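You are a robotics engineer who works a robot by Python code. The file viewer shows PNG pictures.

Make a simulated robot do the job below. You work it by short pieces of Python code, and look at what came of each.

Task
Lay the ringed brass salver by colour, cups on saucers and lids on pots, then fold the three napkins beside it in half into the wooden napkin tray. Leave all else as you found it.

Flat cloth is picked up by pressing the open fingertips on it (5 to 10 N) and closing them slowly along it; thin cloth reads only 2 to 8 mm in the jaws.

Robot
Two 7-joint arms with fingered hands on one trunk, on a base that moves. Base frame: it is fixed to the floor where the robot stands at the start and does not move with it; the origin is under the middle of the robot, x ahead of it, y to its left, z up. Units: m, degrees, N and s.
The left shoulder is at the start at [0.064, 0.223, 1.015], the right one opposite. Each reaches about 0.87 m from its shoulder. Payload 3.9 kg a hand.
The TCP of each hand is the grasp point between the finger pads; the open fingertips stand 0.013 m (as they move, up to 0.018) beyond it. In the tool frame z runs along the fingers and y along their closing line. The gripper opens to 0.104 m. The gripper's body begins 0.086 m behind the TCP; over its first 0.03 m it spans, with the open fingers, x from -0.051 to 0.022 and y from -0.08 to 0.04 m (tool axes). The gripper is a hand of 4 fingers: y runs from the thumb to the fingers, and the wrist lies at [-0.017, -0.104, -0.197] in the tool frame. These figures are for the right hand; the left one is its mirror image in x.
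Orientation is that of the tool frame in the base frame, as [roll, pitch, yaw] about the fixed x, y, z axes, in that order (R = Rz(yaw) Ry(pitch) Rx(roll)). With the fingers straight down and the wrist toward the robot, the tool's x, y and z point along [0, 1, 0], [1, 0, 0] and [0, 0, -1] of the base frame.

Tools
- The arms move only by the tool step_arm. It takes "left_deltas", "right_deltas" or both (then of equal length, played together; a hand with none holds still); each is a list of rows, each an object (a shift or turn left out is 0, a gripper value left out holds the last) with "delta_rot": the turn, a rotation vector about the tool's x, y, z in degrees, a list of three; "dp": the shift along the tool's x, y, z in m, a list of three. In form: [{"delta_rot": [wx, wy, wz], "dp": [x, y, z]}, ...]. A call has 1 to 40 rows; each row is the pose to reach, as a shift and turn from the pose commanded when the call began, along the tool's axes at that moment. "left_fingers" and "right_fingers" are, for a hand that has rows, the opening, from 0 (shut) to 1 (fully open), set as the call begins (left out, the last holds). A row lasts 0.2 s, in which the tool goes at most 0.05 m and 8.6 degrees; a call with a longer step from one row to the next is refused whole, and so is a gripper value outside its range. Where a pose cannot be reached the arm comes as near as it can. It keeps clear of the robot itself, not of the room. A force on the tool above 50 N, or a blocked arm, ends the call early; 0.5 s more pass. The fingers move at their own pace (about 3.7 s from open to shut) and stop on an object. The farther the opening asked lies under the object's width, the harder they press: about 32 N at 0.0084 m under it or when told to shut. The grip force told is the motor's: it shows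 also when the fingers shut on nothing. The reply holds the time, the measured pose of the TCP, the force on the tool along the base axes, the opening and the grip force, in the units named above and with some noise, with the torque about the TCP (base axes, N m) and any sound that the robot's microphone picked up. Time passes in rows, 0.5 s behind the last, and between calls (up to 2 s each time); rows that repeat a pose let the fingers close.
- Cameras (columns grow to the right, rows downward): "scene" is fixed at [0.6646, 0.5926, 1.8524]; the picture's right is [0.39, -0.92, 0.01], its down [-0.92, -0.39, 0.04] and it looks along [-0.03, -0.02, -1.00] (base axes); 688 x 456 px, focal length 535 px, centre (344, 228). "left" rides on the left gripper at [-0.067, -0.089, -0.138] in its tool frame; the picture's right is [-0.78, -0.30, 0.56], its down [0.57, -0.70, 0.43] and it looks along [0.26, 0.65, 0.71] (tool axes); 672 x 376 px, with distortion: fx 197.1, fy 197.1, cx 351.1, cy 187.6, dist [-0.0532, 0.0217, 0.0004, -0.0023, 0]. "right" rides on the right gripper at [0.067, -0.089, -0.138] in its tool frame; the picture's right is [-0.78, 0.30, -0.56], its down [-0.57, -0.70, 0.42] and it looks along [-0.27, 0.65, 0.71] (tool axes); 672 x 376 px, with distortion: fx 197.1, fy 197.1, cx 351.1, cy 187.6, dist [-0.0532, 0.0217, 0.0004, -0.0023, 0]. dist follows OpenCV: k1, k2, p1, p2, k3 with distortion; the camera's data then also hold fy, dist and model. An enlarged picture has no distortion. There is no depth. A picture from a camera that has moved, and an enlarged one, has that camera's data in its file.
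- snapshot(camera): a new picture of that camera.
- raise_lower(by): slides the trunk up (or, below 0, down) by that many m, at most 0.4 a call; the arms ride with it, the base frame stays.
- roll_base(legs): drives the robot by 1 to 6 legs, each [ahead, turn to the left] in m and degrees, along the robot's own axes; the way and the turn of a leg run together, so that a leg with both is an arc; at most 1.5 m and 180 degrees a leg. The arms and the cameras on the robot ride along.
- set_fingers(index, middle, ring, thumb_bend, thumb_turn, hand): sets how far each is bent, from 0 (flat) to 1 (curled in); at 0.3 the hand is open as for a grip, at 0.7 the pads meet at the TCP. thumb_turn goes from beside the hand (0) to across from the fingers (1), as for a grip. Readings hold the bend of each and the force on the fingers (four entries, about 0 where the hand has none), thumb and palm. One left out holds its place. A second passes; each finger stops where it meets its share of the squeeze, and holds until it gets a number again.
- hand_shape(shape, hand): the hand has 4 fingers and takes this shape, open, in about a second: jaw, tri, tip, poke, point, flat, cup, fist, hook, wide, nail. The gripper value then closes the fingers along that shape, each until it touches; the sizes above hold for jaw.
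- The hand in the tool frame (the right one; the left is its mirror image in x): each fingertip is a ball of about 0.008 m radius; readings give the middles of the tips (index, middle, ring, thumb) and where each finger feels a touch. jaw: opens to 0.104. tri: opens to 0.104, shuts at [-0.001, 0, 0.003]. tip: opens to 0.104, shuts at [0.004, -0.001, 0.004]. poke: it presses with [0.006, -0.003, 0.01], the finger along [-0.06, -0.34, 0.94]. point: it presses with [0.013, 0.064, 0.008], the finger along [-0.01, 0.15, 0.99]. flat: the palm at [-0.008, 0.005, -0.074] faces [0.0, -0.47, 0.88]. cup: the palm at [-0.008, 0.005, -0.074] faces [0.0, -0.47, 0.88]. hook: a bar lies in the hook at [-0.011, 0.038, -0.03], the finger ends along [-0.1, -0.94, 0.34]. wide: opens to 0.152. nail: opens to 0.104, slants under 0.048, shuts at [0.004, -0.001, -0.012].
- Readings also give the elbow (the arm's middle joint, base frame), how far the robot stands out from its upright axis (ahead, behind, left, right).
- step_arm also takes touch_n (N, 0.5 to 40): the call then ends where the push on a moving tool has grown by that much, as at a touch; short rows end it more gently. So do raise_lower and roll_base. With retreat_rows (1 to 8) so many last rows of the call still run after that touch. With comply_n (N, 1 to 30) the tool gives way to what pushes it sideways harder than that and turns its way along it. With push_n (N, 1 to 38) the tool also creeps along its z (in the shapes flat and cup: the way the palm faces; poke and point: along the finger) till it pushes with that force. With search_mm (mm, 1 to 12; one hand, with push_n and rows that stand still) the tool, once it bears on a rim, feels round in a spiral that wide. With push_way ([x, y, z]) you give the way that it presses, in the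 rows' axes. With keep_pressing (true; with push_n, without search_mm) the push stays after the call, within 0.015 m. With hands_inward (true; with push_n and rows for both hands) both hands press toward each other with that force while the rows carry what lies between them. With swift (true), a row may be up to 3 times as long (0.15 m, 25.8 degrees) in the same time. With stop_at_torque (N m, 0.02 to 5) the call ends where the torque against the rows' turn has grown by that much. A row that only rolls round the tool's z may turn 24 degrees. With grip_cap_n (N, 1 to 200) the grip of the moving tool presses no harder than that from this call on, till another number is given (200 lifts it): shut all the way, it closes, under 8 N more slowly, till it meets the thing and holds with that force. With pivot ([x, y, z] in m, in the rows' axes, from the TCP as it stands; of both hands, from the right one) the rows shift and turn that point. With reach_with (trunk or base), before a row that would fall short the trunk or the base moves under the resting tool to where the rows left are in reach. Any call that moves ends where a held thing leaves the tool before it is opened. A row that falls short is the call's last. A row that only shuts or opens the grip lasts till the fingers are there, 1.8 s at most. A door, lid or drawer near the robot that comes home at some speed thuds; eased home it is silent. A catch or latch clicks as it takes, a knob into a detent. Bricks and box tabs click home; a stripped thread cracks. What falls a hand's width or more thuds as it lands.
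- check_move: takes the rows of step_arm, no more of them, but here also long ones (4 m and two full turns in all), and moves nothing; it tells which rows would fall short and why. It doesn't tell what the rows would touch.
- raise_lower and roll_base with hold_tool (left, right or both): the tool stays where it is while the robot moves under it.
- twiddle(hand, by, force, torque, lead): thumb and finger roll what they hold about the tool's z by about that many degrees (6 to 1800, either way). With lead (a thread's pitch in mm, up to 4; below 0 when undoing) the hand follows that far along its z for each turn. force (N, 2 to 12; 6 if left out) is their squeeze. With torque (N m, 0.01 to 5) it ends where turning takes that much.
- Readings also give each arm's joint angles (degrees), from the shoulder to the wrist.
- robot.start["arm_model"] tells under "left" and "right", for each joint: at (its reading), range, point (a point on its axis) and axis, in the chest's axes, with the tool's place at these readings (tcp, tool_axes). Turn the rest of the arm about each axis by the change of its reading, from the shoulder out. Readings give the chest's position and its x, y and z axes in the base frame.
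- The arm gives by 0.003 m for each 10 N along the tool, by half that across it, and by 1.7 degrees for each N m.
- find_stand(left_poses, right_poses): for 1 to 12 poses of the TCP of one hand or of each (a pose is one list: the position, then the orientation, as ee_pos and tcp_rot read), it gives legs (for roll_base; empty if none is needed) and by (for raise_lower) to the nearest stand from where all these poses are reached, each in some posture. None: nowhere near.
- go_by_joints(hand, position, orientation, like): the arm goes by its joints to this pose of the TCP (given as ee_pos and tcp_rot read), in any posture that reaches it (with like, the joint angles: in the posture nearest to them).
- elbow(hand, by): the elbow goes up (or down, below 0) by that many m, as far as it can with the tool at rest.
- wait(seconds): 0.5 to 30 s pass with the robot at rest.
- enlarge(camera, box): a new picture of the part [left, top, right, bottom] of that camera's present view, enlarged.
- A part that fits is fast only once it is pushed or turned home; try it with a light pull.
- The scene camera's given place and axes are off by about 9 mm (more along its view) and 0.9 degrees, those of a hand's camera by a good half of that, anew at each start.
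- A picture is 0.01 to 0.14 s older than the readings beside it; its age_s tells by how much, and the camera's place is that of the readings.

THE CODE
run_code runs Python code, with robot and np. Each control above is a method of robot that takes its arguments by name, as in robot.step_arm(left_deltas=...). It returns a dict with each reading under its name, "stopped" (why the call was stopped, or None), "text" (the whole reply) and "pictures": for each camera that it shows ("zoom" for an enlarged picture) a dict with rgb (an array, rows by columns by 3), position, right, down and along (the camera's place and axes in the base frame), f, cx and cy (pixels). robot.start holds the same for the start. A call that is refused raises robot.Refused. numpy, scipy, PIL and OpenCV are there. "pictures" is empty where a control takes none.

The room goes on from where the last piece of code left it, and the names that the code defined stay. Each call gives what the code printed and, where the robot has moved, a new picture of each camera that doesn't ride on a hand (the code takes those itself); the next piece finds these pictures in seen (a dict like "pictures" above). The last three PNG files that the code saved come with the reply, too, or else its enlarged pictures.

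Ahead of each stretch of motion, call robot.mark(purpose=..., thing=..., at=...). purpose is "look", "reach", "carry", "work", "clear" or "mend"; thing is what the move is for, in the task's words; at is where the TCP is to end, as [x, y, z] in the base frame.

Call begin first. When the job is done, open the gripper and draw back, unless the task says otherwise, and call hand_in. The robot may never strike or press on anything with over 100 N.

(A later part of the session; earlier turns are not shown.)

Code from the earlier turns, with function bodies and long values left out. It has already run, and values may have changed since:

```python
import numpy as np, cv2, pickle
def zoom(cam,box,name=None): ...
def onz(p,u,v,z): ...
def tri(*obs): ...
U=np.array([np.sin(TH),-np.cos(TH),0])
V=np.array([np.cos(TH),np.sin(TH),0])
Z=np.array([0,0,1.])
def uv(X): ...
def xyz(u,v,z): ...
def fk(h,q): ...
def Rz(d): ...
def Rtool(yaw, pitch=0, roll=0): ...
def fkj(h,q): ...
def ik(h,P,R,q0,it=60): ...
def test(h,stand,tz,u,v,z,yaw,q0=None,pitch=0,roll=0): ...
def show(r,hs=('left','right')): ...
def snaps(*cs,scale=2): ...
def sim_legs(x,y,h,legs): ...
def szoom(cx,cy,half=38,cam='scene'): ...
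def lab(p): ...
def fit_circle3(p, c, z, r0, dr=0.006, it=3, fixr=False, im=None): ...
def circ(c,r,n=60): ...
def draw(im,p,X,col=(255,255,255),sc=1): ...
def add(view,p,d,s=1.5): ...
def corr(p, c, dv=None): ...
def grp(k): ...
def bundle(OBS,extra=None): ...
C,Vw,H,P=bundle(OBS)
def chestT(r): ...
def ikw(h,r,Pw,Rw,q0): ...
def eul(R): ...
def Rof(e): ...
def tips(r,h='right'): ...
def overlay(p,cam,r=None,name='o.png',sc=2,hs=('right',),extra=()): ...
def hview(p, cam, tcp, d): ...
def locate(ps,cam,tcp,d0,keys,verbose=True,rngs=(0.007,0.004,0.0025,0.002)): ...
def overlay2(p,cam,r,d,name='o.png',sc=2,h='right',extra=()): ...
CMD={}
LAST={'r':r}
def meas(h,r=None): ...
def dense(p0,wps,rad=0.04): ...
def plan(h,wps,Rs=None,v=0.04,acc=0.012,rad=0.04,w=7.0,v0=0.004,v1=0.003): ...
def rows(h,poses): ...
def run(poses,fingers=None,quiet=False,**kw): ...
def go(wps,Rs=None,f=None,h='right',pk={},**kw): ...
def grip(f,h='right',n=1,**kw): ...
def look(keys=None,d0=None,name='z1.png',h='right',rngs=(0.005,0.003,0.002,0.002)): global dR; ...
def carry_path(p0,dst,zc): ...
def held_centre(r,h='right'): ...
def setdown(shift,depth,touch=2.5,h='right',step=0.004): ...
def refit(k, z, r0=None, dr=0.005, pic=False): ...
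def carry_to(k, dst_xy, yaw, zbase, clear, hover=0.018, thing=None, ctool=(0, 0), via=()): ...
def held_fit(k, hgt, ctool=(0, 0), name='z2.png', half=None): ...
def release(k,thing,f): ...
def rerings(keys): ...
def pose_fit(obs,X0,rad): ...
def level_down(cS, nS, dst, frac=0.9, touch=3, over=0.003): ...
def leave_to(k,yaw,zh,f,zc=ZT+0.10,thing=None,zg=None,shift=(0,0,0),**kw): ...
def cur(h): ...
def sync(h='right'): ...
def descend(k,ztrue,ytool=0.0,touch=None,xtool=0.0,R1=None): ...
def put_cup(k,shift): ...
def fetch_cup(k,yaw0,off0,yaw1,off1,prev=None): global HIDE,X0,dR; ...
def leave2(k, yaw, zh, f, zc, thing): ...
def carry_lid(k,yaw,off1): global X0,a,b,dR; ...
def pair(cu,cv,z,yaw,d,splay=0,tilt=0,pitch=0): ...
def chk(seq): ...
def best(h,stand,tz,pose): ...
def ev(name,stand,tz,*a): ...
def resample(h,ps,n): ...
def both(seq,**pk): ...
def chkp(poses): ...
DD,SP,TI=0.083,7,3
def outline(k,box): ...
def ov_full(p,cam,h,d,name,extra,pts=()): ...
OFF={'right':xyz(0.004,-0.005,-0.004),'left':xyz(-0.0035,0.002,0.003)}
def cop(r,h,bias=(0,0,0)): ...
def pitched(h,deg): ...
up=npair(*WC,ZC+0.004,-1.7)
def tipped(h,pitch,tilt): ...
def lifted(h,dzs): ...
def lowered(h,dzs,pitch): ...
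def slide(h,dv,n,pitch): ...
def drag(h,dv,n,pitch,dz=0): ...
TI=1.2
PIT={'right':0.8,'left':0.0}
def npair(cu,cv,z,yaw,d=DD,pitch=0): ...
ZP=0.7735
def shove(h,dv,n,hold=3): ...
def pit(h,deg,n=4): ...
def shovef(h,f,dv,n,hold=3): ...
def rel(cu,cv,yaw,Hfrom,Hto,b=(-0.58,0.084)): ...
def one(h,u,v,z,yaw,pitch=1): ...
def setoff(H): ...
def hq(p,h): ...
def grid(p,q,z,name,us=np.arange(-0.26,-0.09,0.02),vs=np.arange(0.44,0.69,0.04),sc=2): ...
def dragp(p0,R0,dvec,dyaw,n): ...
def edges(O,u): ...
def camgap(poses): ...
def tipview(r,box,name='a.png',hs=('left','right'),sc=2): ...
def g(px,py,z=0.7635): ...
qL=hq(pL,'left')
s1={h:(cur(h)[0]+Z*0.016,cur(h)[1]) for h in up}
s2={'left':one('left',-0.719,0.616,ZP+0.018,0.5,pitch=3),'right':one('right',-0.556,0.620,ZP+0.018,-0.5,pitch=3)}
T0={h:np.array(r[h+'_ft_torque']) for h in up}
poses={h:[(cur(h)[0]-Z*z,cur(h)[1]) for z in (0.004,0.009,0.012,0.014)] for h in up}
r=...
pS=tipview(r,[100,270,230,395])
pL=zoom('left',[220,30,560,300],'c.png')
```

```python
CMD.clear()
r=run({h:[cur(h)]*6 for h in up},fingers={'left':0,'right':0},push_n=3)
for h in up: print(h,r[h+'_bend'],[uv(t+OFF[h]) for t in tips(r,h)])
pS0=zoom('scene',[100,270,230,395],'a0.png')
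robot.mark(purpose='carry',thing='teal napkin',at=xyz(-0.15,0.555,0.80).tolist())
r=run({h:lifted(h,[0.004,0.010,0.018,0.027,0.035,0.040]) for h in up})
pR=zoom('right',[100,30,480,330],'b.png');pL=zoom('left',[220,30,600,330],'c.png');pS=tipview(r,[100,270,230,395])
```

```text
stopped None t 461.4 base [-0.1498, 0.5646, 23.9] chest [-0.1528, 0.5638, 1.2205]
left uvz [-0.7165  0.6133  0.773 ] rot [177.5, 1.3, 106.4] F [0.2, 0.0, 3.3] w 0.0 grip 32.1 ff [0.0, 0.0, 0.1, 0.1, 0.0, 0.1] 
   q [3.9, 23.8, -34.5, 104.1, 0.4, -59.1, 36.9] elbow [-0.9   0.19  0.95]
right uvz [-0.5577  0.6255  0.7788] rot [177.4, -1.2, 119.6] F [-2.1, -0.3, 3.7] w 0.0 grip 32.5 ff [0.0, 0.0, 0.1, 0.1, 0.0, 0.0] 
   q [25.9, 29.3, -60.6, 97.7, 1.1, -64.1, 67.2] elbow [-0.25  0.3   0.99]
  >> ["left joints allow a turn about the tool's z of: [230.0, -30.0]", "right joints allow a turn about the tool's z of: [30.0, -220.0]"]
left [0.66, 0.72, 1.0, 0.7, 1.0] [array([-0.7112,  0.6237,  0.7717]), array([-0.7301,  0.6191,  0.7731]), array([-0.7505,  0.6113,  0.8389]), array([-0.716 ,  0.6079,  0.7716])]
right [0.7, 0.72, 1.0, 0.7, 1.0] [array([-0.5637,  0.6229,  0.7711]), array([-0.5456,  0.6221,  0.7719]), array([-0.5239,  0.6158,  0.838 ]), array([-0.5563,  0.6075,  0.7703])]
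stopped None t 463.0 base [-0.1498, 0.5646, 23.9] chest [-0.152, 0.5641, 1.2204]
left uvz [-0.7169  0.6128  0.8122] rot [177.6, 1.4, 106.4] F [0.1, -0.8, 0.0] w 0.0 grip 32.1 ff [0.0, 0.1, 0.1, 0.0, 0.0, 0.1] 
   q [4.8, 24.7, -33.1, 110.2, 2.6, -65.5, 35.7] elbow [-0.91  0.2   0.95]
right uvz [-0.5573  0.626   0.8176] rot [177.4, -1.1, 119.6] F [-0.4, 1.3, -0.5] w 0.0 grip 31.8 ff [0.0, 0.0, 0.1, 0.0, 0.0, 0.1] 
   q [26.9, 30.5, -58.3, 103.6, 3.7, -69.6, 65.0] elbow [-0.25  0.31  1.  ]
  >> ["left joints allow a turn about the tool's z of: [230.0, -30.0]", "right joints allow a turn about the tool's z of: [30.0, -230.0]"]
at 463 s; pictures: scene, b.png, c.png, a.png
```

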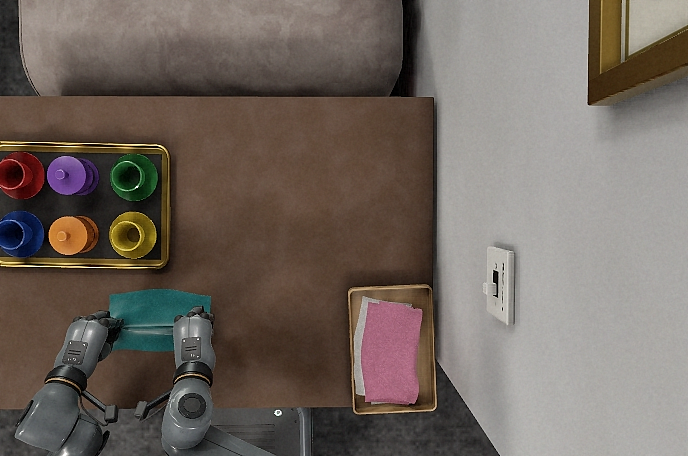

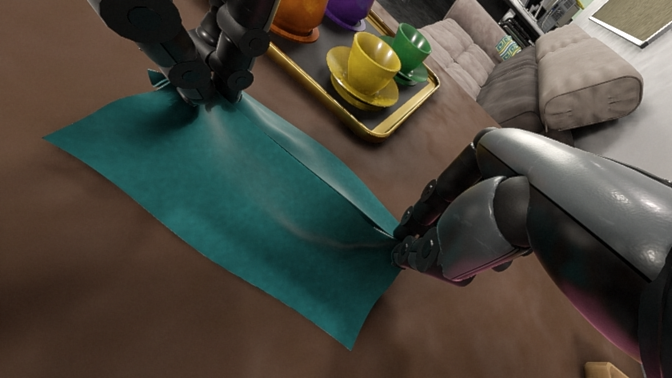

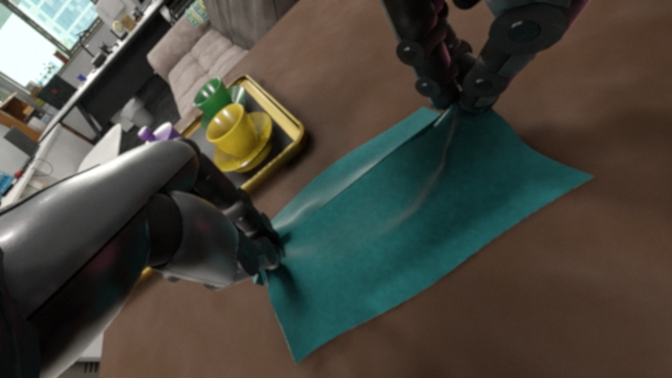

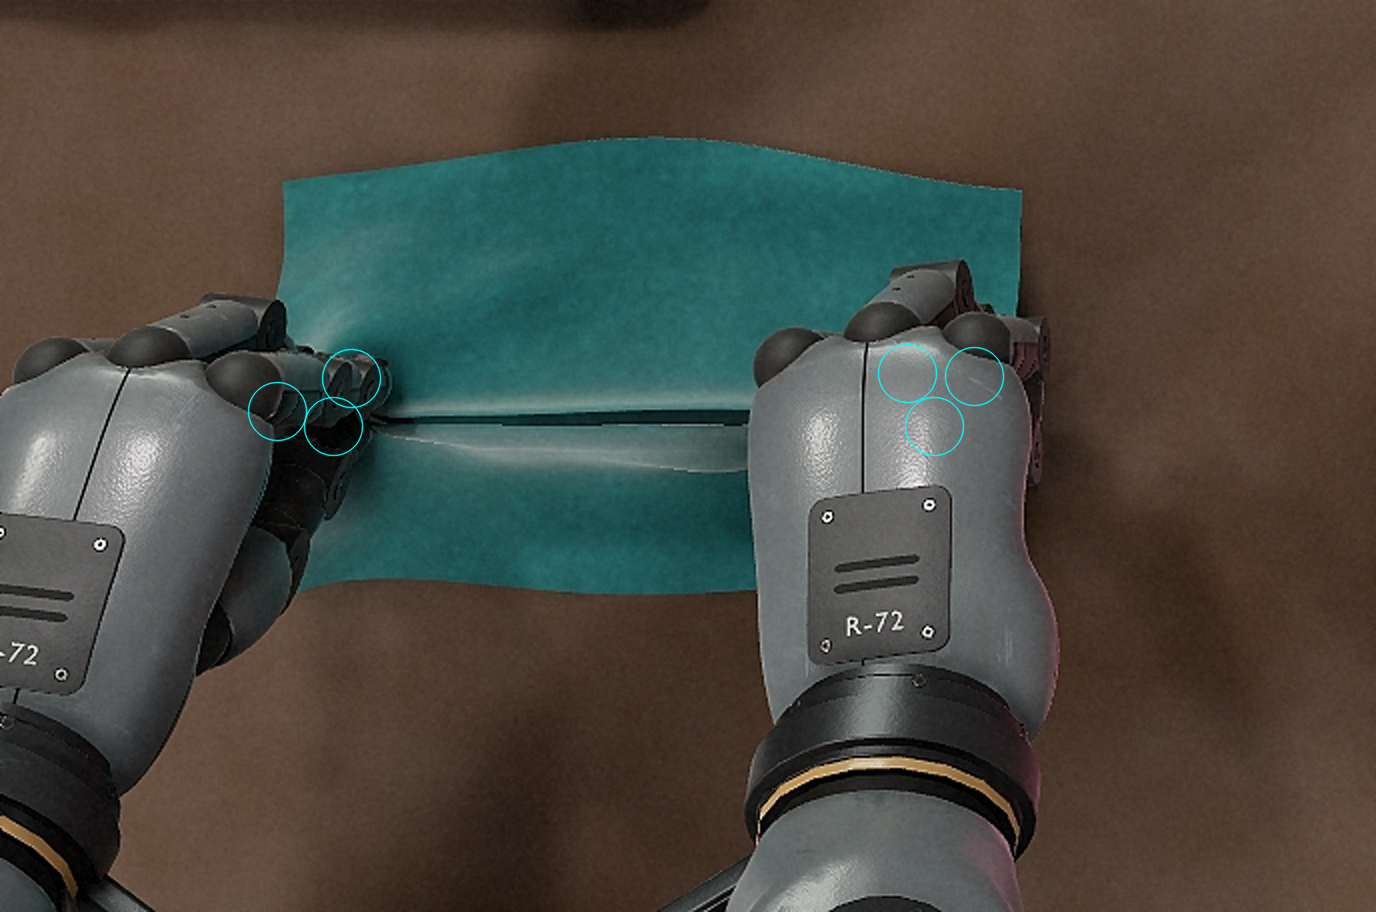

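```python
H0=r['robot x, y, heading'][2]-23;D=0.0805
cu,cv,y1=rel(-0.315,0.556,-86,-46,H0);print(cu,cv,y1)
s1=npair(-0.640,0.615,0.855,-3,d=D,pitch=3);s2=npair(cu,cv,0.874,y1,d=D,pitch=6)
poses=both([s1,s2],rad=0.025,v=0.018,acc=0.004,w=4.5);print(len(poses['left']),camgap(poses))
if chkp(poses):
    r=run(poses)
    if not r['stopped']:
        r=robot.roll_base(legs=[[0,-46-H0]]);LAST['r']=r;CMD.clear();show(r,up);setoff(-46)
pR=zoom('right',[60,30,460,376],'b.png');pL=zoom('left',[220,30,620,376],'c.png');pS=zoom('scene',[290,270,460,430],'a.png')
```

```text
-0.7435690445395833 0.5999982244818365 -39.099999999999994
14 [0.058 0.057 0.057 0.055 0.05  0.046 0.043 0.042 0.041 0.043 0.047 0.052 0.056 0.059]
['every row is in reach']
stopped None t 466.4 base [-0.1498, 0.5646, 23.9] chest [-0.1522, 0.5647, 1.2214]
left uvz [-0.8036  0.6477  0.8718] rot [173.8, 1.1, 66.9] F [-0.4, 0.1, -0.2] w 0.0 grip 31.8 ff [0.0, 0.0, 0.0, 0.0, 0.1, 0.0] 
   q [13.6, 47.0, -19.4, 107.4, 63.8, -58.9, -18.8] elbow [-1.    0.24  1.03]
right uvz [-0.6834  0.5555  0.8784] rot [173.2, -1.3, 81.0] F [0.3, 0.2, -0.2] w 0.0 grip 32.0 ff [0.0, 0.0, 0.1, 0.1, 0.1, 0.0] 
   q [35.3, -1.6, -67.4, 88.2, -11.9, -111.8, 101.7] elbow [-0.41  0.33  0.99]
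  >> ["left joints allow a turn about the tool's z of: [170.0, -20.0]", "right joints allow a turn about the tool's z of: [10.0, -250.0]"]
stopped None t 469.1 base [-0.1494, 0.5666, -22.5] chest [-0.152, 0.5647, 1.2213]
left uvz [-0.3245  0.6355  0.8712] rot [173.9, 1.1, 20.8] F [-0.1, 0.6, 0.2] w 0.0 grip 32.1 ff [0.0, 0.0, 0.1, 0.0, 0.1, 0.0] 
   q [13.6, 47.0, -19.4, 107.4, 63.6, -58.9, -18.6] elbow [-0.76  0.5   1.03]
right uvz [-0.3083  0.4842  0.8775] rot [173.3, -1.4, 34.8] F [0.4, 0.0, -0.5] w 0.0 grip 32.3 ff [0.1, 0.1, 0.0, 0.1, 0.1, 0.1] 
   q [35.1, -1.6, -67.3, 88.2, -12.0, -111.6, 101.6] elbow [-0.29  0.13  0.99]
at 470 s; pictures: scene, b.png, c.png, a.png
```

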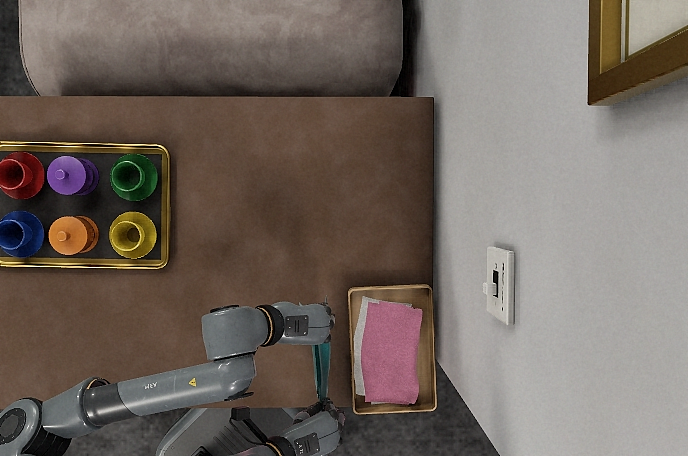

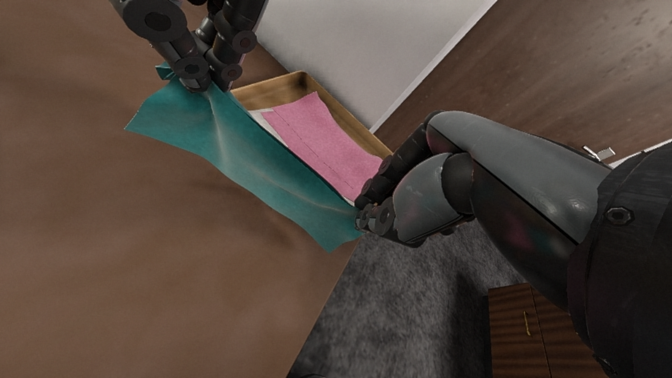

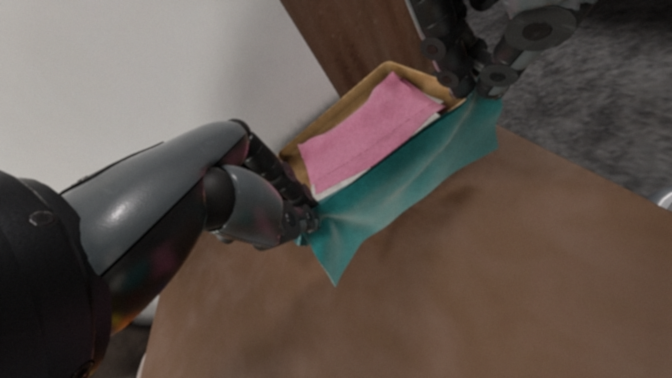

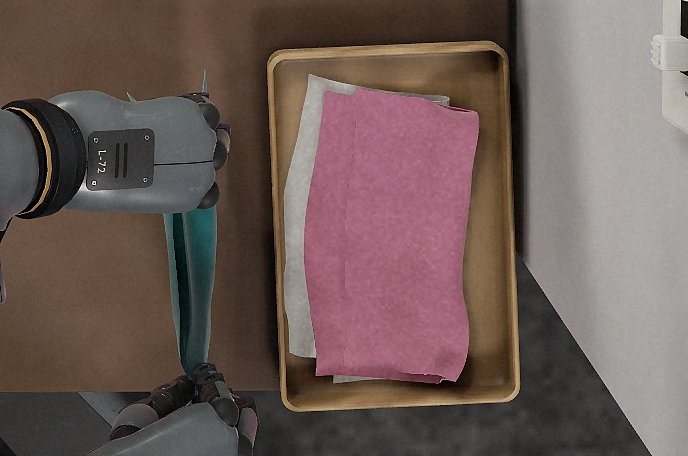

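```python
cvT=0.555
seq=[npair(-0.298,cvT,0.848,-87.6,d=D,pitch=5),npair(-0.255,cvT,0.836,-87.6,d=D,pitch=3),npair(-0.215,cvT,0.834,-87.6,d=D,pitch=2)]
poses=both(seq,rad=0.015,v=0.012,acc=0.004,w=5);print(len(poses['left']),camgap(poses))
if chkp(poses): r=run(poses)
pR=zoom('right',[60,30,460,376],'b.png');pL=zoom('left',[220,30,620,376],'c.png');pS=zoom('scene',[300,270,460,430],'a.png')
```

```text
12 [0.058 0.058 0.058 0.058 0.058 0.058 0.057 0.057 0.057 0.057 0.057 0.057]
['every row is in reach']
stopped None t 472.9 base [-0.1494, 0.5666, -22.5] chest [-0.1516, 0.5638, 1.2221]
left uvz [-0.2186  0.6322  0.8302] rot [177.8, 1.0, 18.5] F [-0.2, 0.6, 0.0] w 0.0 grip 32.3 ff [0.0, 0.0, 0.0, 0.0, 0.1, 0.0] 
   q [31.9, 33.4, -32.0, 84.2, 58.1, -57.9, -20.0] elbow [-0.65  0.51  1.03]
right uvz [-0.2078  0.4804  0.8377] rot [177.0, -1.3, 32.5] F [0.6, 0.1, -0.3] w 0.0 grip 32.0 ff [0.0, 0.0, 0.0, 0.0, 0.2, 0.1] 
   q [34.4, 7.3, -59.9, 85.4, -6.8, -100.3, 98.3] elbow [-0.25  0.1   0.99]
  >> ["left joints allow a turn about the tool's z of: [60.0, -20.0]", "right joints allow a turn about the tool's z of: [30.0, -230.0]"]
at 473 s; pictures: scene, b.png, c.png, a.png
```

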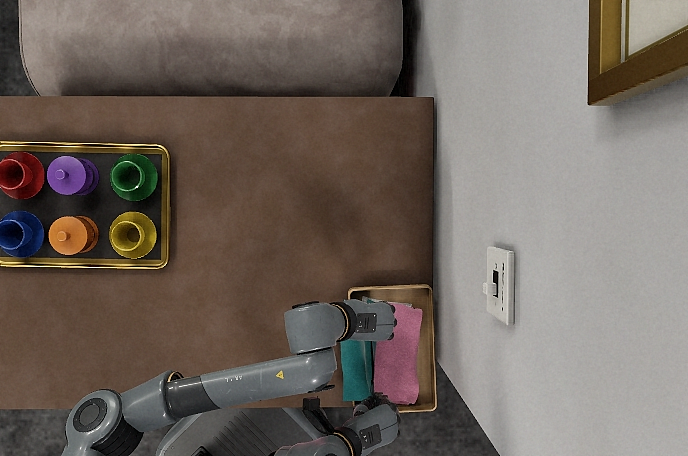

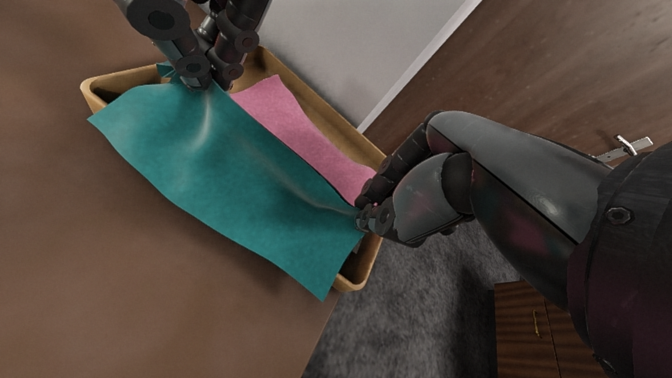

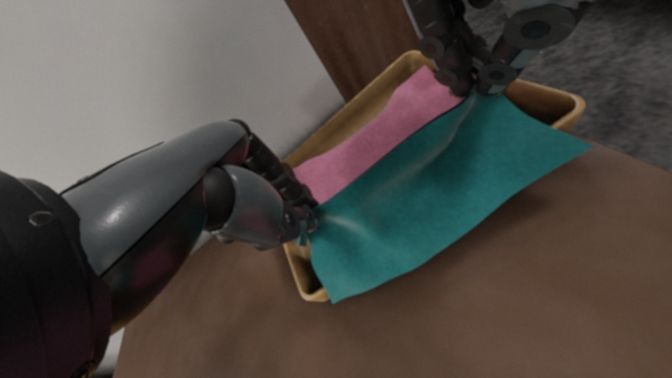

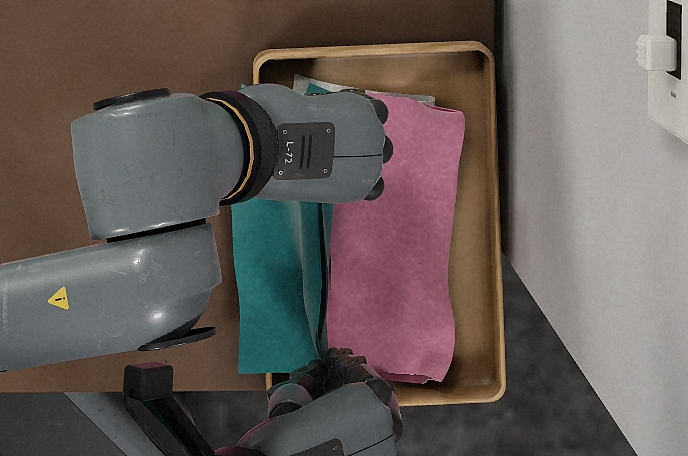

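```python
pR=zoom('right',[290,190,410,310],'b.png');pL=zoom('left',[265,195,385,315],'c.png');pS=zoom('scene',[335,280,400,330],'a.png')
```

```text
at 473 s; pictures: b.png, c.png, a.png
```

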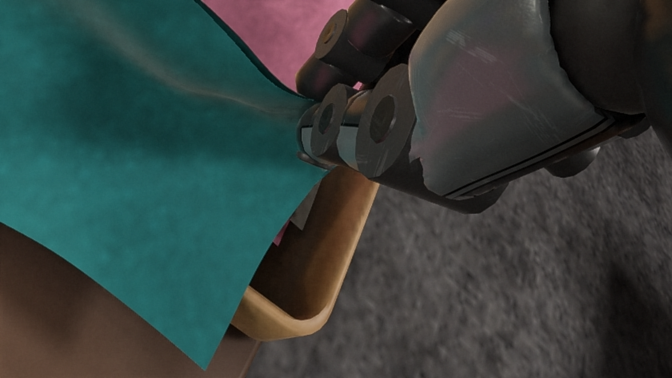

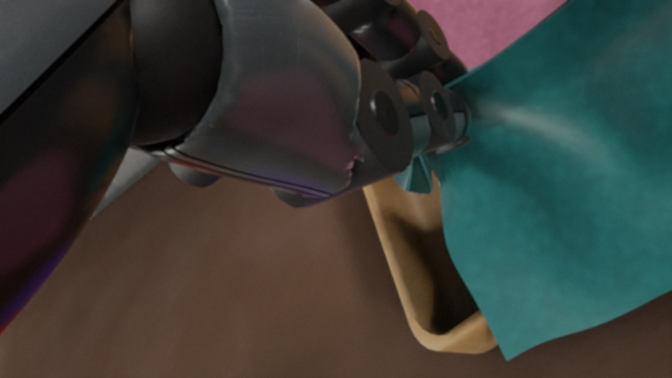

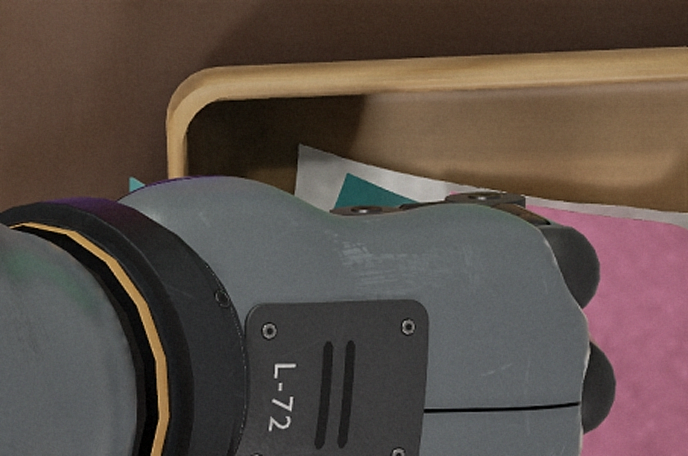

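```python
seq=[npair(-0.186,cvT,0.828,-87.6,d=D,pitch=2),npair(-0.165,cvT,0.814,-87.6,d=D,pitch=1),npair(-0.149,cvT,0.800,-87.6,d=D,pitch=1)]
poses=both(seq,rad=0.015,v=0.010,acc=0.004,w=4);print(len(poses['left']))
if chkp(poses): r=run(poses)
pR=zoom('right',[0,30,460,376],'b.png');pL=zoom('left',[200,30,672,376],'c.png');pS=zoom('scene',[300,270,460,430],'a.png')
```

```text
9
['every row is in reach']
stopped None t 475.2 base [-0.1494, 0.5666, -22.5] chest [-0.1517, 0.564, 1.2221]
left uvz [-0.153   0.6323  0.7965] rot [178.8, 1.2, 18.3] F [-0.1, 0.3, 0.3] w 0.0 grip 32.1 ff [0.0, 0.0, 0.0, 0.0, 0.1, 0.0] 
   q [43.4, 22.3, -36.4, 61.3, 59.4, -52.6, -25.8] elbow [-0.57  0.5   1.05]
right uvz [-0.1418  0.4811  0.8046] rot [178.0, -1.4, 32.4] F [0.1, 0.2, -0.2] w 0.0 grip 32.1 ff [0.0, 0.0, 0.0, 0.0, 0.2, 0.1] 
   q [35.1, 11.0, -56.5, 78.3, -3.9, -90.0, 95.7] elbow [-0.23  0.09  1.  ]
  >> ["left joints allow a turn about the tool's z of: [20.0, -20.0]", "right joints allow a turn about the tool's z of: [50.0, -170.0]"]
at 475 s; pictures: scene, b.png, c.png, a.png
```

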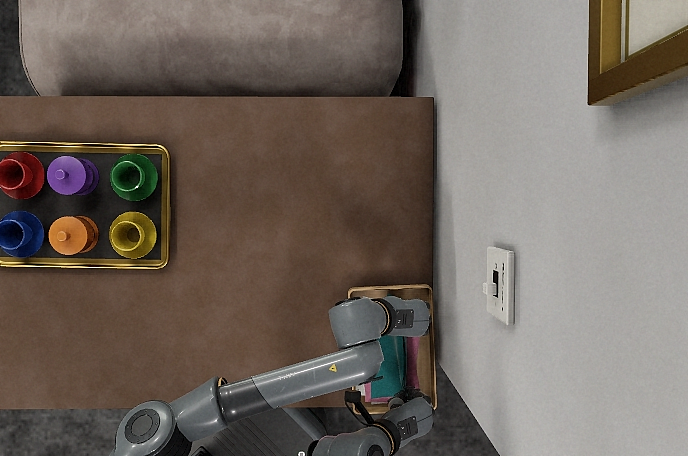

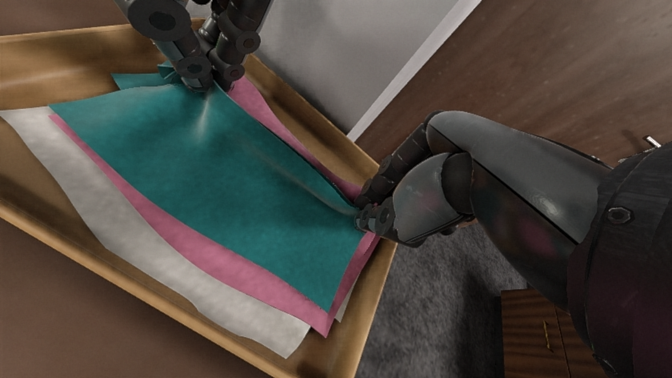

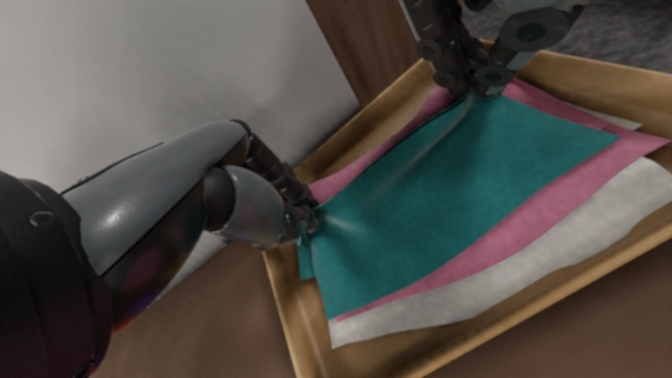

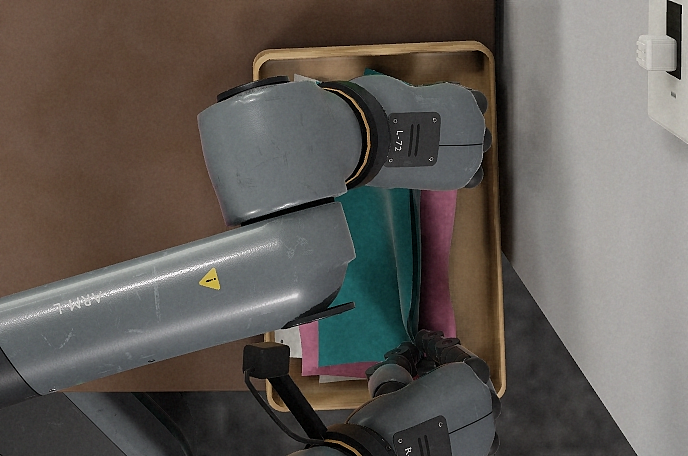

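```python
qS,qR,qL=corr(pS,C['S']),hq(pR,'right'),hq(pL,'left')
X,e_=tri((qR,112,75),(qS,366,69));print('botF',uv(X),e_,uv(tri((qR,112,75),(qL,300,279))[0]))
X,e_=tri((qR,48,105),(qL,328,321));print('topF',uv(X),e_)
X,e_=tri((qR,329,312),(qL,622,137),(qS,319,362));print('topN',uv(X),e_)
for h in up: print(h,[uv(t+OFF[h]) for t in tips(r,h)])
pR=zoom('right',[80,40,240,140],'b.png');pL=zoom('left',[260,170,400,330],'c.png');pL2=zoom('left',[400,70,560,200],'a.png')
```

```text
botF [-0.1833  0.6693  0.7738] [0.002, 0.002] [-0.1759  0.6891  0.7534]
topF [-0.2161  0.6764  0.754 ] [0.0003, 0.0003]
topN [-0.2145  0.454   0.7656] [0.0008, 0.0011, 0.0003]
left [array([-0.1451,  0.6288,  0.795 ]), array([-0.154 ,  0.6476,  0.7974]), array([-0.1572,  0.6675,  0.8626]), array([-0.1576,  0.6344,  0.7962])]
right [array([-0.1417,  0.4832,  0.7968]), array([-0.1426,  0.465 ,  0.7976]), array([-0.1463,  0.4433,  0.8638]), array([-0.1544,  0.4743,  0.7973])]
at 475 s; pictures: b.png, c.png, a.png
```

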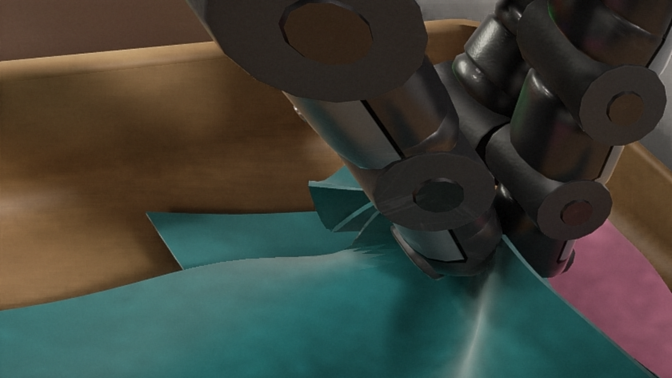

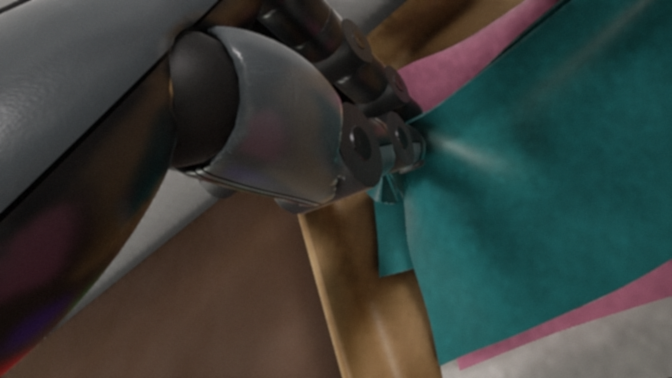

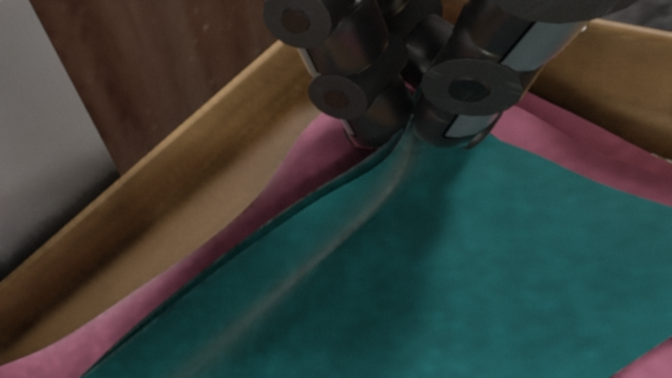

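```python
seq=[npair(-0.131,cvT,0.7945,-87.6,d=D,pitch=7)]
poses=both(seq,v=0.005,acc=0.003,w=2);print(len(poses['left']))
if chkp(poses): r=run(poses,touch_n=3)
pR=zoom('right',[0,30,460,376],'b.png');pL=zoom('left',[200,30,672,376],'c.png');pS=zoom('scene',[300,270,460,430],'a.png')
```

```text
4
['every row is in reach']
stopped None t 476.3 base [-0.1494, 0.5666, -22.5] chest [-0.1517, 0.5641, 1.2221]
left uvz [-0.1353  0.6325  0.7913] rot [173.2, 1.2, 18.2] F [-0.2, 0.3, 0.3] w 0.0 grip 32.2 ff [0.1, 0.0, 0.0, 0.0, 0.1, 0.0] 
   q [43.2, 20.4, -34.7, 58.0, 62.5, -47.1, -31.0] elbow [-0.56  0.49  1.04]
right uvz [-0.1241  0.4807  0.7977] rot [172.2, -1.1, 32.6] F [0.5, 0.5, -0.2] w 0.0 grip 32.4 ff [0.0, 0.1, 0.0, 0.0, 0.0, 0.1] 
   q [35.5, 11.8, -59.1, 75.4, -8.4, -87.8, 98.3] elbow [-0.23  0.09  1.  ]
  >> ["left joints allow a turn about the tool's z of: [20.0, -20.0]", "right joints allow a turn about the tool's z of: [50.0, -180.0]"]
at 476 s; pictures: scene, b.png, c.png, a.png
```

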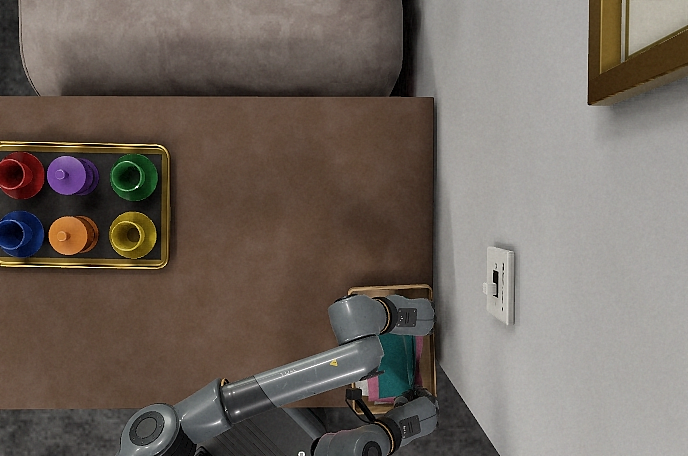

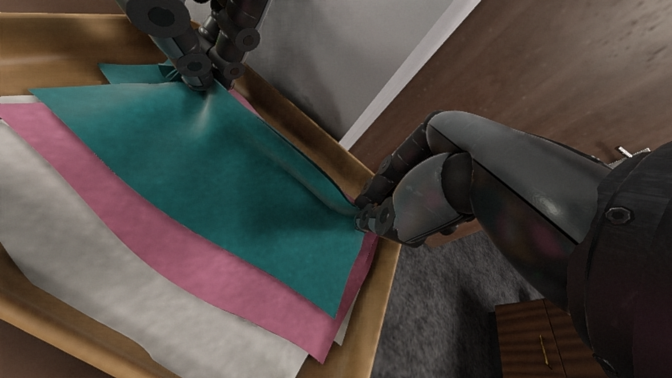

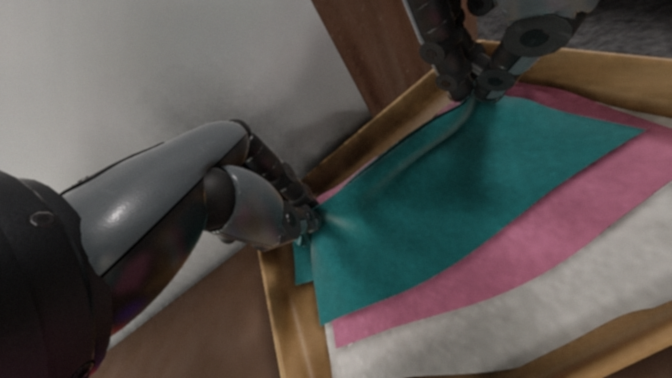

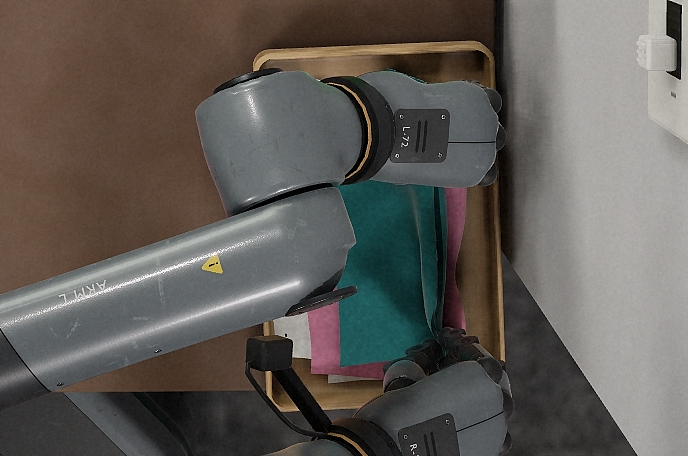

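```python
robot.mark(purpose='mend',thing='teal napkin',at=xyz(-0.16,0.555,0.80).tolist())
seq=[npair(-0.155,cvT,0.835,-87.6,d=D,pitch=5),npair(-0.185,cvT,0.888,-87.6,d=D,pitch=5),npair(-0.295,cvT,0.888,-87.6,d=D,pitch=7),npair(-0.305,cvT,0.866,-87.6,d=D,pitch=4)]
poses=both(seq,rad=0.02,v=0.016,acc=0.004,w=4);print(len(poses['left']),camgap(poses).min())
if chkp(poses): r=run(poses)
pR=zoom('right',[60,30,460,376],'b.png');pL=zoom('left',[220,30,620,376],'c.png');pS=zoom('scene',[280,270,450,430],'a.png')
```

```text
18 0.058
['every row is in reach']
stopped None t 480.3 base [-0.1494, 0.5666, -22.5] chest [-0.1518, 0.5643, 1.2217]
left uvz [-0.3097  0.6322  0.8623] rot [175.9, 1.5, 18.6] F [0.1, 0.5, 0.0] w 0.0 grip 32.0 ff [0.0, 0.0, 0.0, 0.1, 0.0, 0.0] 
   q [17.4, 44.6, -21.9, 103.6, 63.5, -61.1, -20.4] elbow [-0.74  0.5   1.03]
right uvz [-0.2982  0.4805  0.8697] rot [175.1, -1.3, 32.3] F [0.5, -0.1, 0.0] w 0.0 grip 32.5 ff [0.0, 0.1, 0.1, 0.0, 0.1, 0.1] 
   q [33.7, -1.5, -65.3, 87.6, -11.9, -111.2, 101.9] elbow [-0.29  0.13  0.99]
  >> ["left joints allow a turn about the tool's z of: [170.0, -20.0]", "right joints allow a turn about the tool's z of: [10.0, -250.0]"]
at 481 s; pictures: scene, b.png, c.png, a.png
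```

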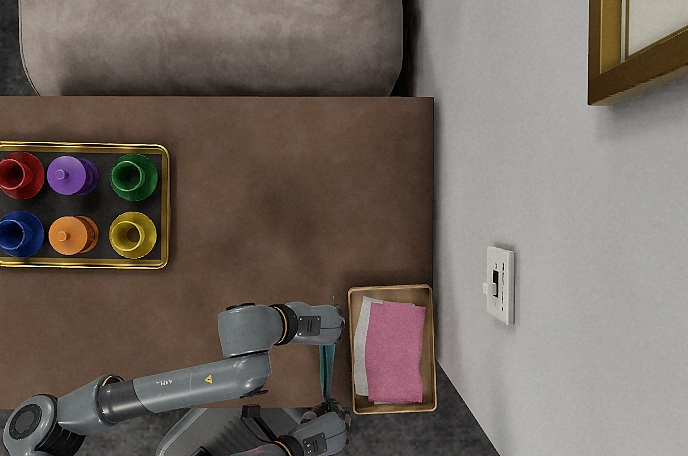

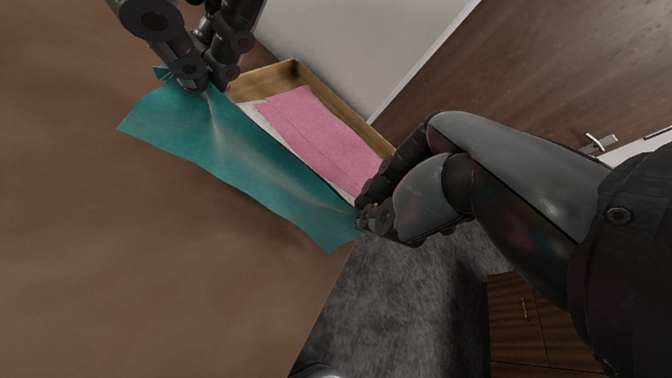

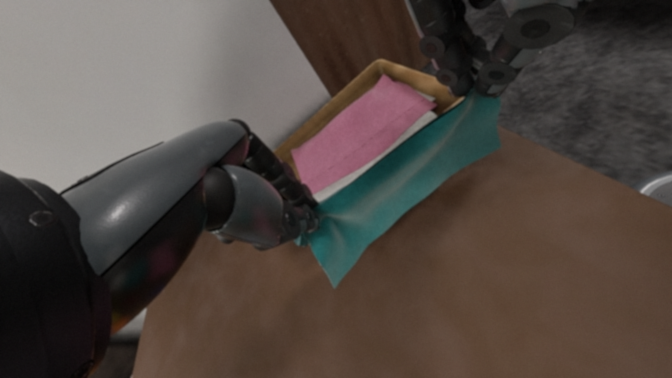

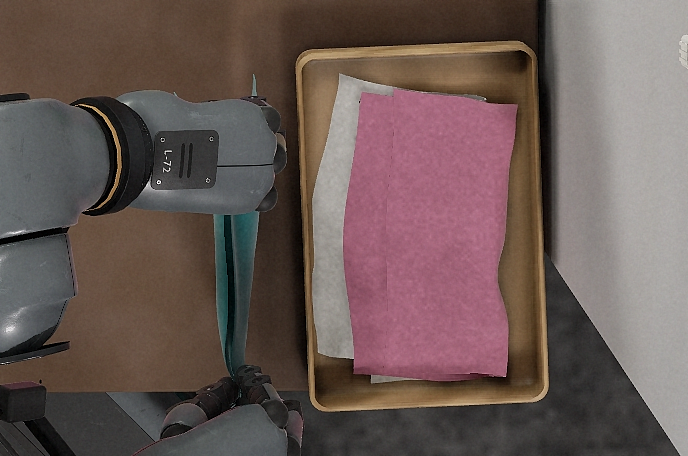

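```python
import inspect
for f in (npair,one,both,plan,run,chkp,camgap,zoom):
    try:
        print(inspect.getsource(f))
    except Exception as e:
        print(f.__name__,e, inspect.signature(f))
r1=zoom('right',[0,30,460,376],'a_r')
r2=zoom('left',[212,30,672,376],'a_l')
r3=zoom('scene',[330,275,490,425],'a_s')
```

```text
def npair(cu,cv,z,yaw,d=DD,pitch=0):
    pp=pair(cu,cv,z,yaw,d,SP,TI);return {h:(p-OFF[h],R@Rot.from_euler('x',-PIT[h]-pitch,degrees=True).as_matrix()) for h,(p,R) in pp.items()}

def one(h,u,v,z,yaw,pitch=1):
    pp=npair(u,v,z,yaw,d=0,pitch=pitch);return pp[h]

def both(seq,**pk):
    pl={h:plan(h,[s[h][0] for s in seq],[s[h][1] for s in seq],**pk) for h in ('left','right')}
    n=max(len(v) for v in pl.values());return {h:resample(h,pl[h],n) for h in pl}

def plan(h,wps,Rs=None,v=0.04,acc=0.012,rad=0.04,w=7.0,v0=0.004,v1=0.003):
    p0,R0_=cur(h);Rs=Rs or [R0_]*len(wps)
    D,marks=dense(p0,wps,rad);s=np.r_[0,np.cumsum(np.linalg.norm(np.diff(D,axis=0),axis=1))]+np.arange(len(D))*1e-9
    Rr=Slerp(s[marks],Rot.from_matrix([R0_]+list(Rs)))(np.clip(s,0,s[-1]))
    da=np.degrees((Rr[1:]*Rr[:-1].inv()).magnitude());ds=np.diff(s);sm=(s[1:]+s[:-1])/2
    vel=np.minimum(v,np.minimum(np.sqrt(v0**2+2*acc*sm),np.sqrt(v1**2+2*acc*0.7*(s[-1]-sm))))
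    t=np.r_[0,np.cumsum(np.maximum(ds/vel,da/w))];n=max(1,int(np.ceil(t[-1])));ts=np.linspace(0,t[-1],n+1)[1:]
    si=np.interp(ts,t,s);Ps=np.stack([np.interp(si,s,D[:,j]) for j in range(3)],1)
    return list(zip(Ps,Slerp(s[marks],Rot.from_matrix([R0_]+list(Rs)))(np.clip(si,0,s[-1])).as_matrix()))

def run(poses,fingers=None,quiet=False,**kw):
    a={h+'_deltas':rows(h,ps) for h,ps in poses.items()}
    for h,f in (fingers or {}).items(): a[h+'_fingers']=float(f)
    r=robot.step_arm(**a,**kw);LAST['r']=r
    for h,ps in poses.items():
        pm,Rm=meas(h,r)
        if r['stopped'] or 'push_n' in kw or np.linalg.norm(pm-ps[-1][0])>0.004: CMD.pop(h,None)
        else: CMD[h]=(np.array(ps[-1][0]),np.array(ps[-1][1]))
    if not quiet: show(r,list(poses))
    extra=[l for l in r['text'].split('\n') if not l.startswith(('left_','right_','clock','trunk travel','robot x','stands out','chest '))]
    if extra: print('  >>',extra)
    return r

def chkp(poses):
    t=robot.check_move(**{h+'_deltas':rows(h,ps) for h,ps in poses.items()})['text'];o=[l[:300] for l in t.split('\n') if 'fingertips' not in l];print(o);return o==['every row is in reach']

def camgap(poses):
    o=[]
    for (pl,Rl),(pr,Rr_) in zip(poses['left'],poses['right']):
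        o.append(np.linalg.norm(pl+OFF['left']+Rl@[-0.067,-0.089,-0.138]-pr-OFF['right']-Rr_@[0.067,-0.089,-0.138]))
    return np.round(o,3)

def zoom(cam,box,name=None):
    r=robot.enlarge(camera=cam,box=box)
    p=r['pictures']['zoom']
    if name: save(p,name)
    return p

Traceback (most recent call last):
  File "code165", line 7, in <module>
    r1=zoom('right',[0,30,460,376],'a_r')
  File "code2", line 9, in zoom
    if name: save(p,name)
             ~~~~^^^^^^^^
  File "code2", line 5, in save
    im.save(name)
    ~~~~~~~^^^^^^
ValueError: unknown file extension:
at 481 s; pictures: 1048_zoom.png
```

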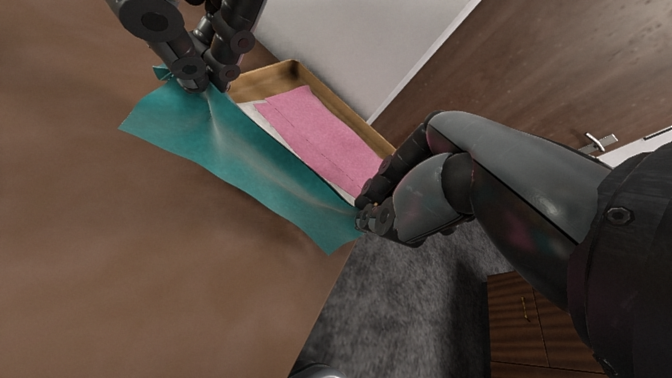

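```python
r1=zoom('right',[0,30,460,376],'a_r.png')
r2=zoom('left',[212,30,672,376],'a_l.png')
r3=zoom('scene',[330,275,490,425],'a_s.png')
print(SP,TI,PIT,OFF,D)
```

```text
7 1.2 {'right': 0.8, 'left': 0.0} {'right': array([-0.0064,  0.0008, -0.004 ]), 'left': array([0.0039, 0.001 , 0.003 ])} 0.0805
at 481 s; pictures: a_r.png, a_l.png, a_s.png
```

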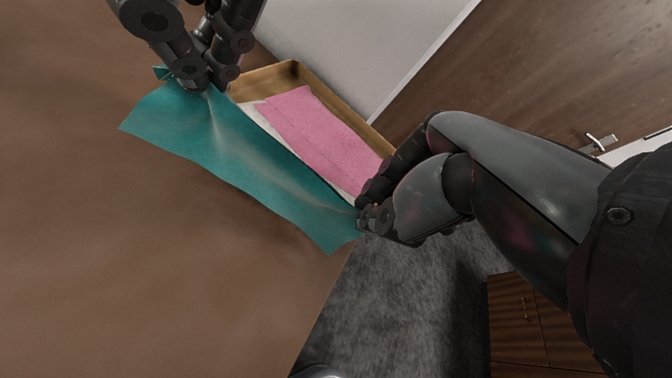

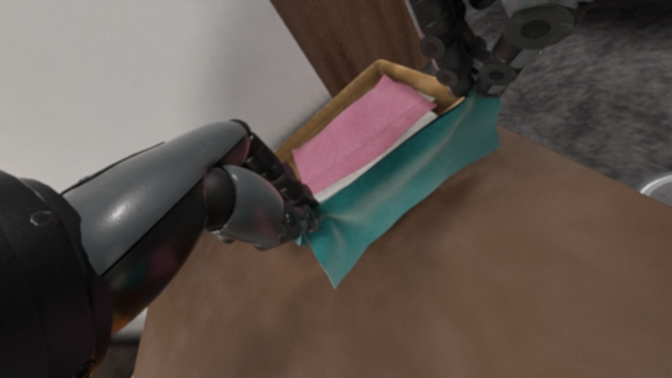

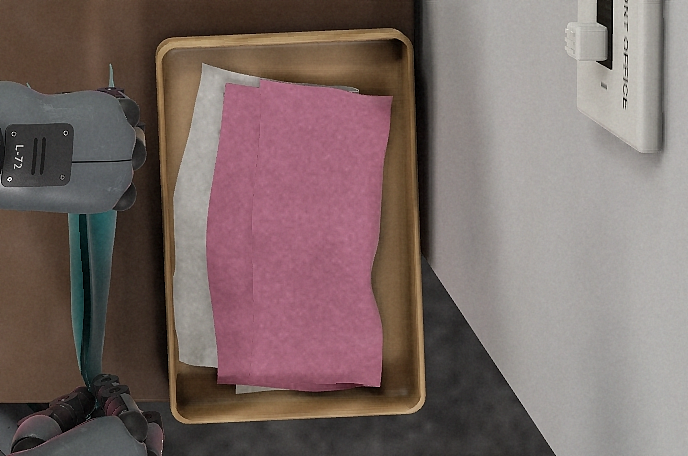

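```python
def pp2(u,z,pl,pr,v=0.555,yaw=-87.6,d=None):
    d=d or D
    return {'left':npair(u,v,z,yaw,d=d,pitch=pl)['left'],'right':npair(u,v,z,yaw,d=d,pitch=pr)['right']}
seq=[pp2(-0.295,0.856,0,2),pp2(-0.246,0.853,-10,-2)]
ps=both(seq,rad=0.01,v=0.012,acc=0.004,w=4)
print(len(ps['left']));chkp(ps);print(camgap(ps))
for h in ('left','right'):
    p,R=seq[-1][h];print(h,'tool z in uvz',np.round([R[:,2]@U,R[:,2]@V,R[2,2]],3),'wrist',np.round(uv(p+OFF[h]+R@np.array([0,-0.104,-0.197])),3))
print(LAST['r']['text'])
```

```text
8
['every row is in reach']
[0.057 0.057 0.057 0.057 0.057 0.057 0.058 0.058]
left tool z in uvz [-0.175 -0.007 -0.985] wrist [-0.317  0.645  1.065]
right tool z in uvz [-0.024  0.017 -1.   ] wrist [-0.34   0.454  1.052]
clock: 480.3
left_ee_pos: [0.4609, 0.5321, 0.8623]
left_tcp_rot: [175.9, 1.5, 18.6]
left_force: [0.1, 0.5, 0.0]
left_ft_torque: [-0.08, 0.05, 0.01]
left_width: 0.0
left_finger_force: 32.0
left_shape: tri
left_bend: [0.65, 0.73, 1.0, 0.7, 1.0]
left_finger forces: [0.0, 0.0, 0.0, 0.1, 0.0, 0.0]
left_fingertips: [[-0.0068, 0.0078, 0.0048], [0.0111, -0.0026, 0.0018], [0.0293, -0.006, -0.0639], [-0.0023, -0.0051, 0.0032]]
left_joint angles: [17.4, 44.6, -21.9, 103.6, 63.5, -61.1, -20.4]
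left_elbow: [0.173, 0.876, 1.0281]
right_ee_pos: [0.3258, 0.4623, 0.8697]
right_tcp_rot: [175.1, -1.3, 32.3]
right_force: [0.5, -0.1, 0.0]
right_ft_torque: [0.04, 0.01, -0.03]
right_width: 0.0
right_finger_force: 32.5
right_shape: tri
right_bend: [0.7, 0.72, 1.0, 0.7, 1.0]
right_finger forces: [0.0, 0.1, 0.1, 0.0, 0.1, 0.1]
right_fingertips: [[0.0068, 0.0044, 0.0041], [-0.0109, 0.0006, 0.0028], [-0.0301, -0.0043, -0.0641], [0.0002, -0.0096, 0.003]]
right_joint angles: [33.7, -1.5, -65.3, 87.6, -11.9, -111.2, 101.9]
right_elbow: [0.003, 0.3131, 0.986]
left joints allow a turn about the tool's z of: [170.0, -20.0]
right joints allow a turn about the tool's z of: [10.0, -250.0]
trunk travel left (down, up): [-0.674, 0.266]
robot x, y, heading: [-0.1494, 0.5666, -22.5]
stands out: [0.64, 0.24, 0.49, 0.29]
chest position: [-0.1518, 0.5643, 1.2217]
chest axes: [[0.9235, -0.3836, -0.0002], [0.3836, 0.9235, -0.0002], [0.0002, 0.0001, 1.0]]
at 481 s; pictures: scene
```

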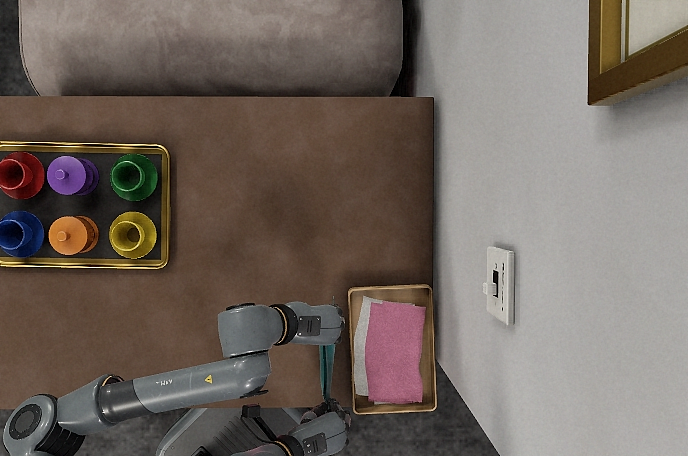

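```python
robot.mark(purpose='mend',thing='teal napkin',at=list(map(float,seq[-1]['left'][0])))
r=run(ps)
r1=zoom('right',[0,30,460,376],'a_r.png')
r2=zoom('left',[212,30,672,376],'a_l.png')
r3=zoom('scene',[330,275,490,425],'a_s.png')
```

```text
stopped None t 482.8 base [-0.1494, 0.5666, -22.5] chest [-0.1516, 0.5639, 1.2217]
left uvz [-0.2495  0.6318  0.8496] rot [-169.9, 1.3, 18.6] F [0.0, 0.4, 0.2] w 0.0 grip 32.1 ff [0.1, 0.0, 0.0, 0.2, 0.1, 0.0] 
   q [35.8, 36.1, -34.3, 86.7, 56.9, -71.3, -13.8] elbow [-0.64  0.52  1.05]
right uvz [-0.2384  0.4807  0.8568] rot [-178.9, -1.3, 32.3] F [0.4, 0.2, -0.3] w 0.0 grip 31.7 ff [0.0, 0.1, 0.0, 0.0, 0.1, 0.0] 
   q [33.9, 4.2, -57.9, 88.3, -5.2, -105.1, 96.8] elbow [-0.26  0.11  0.99]
  >> ["left joints allow a turn about the tool's z of: [60.0, -10.0]", "right joints allow a turn about the tool's z of: [20.0, -220.0]"]
at 483 s; pictures: scene, a_r.png, a_l.png, a_s.png
```

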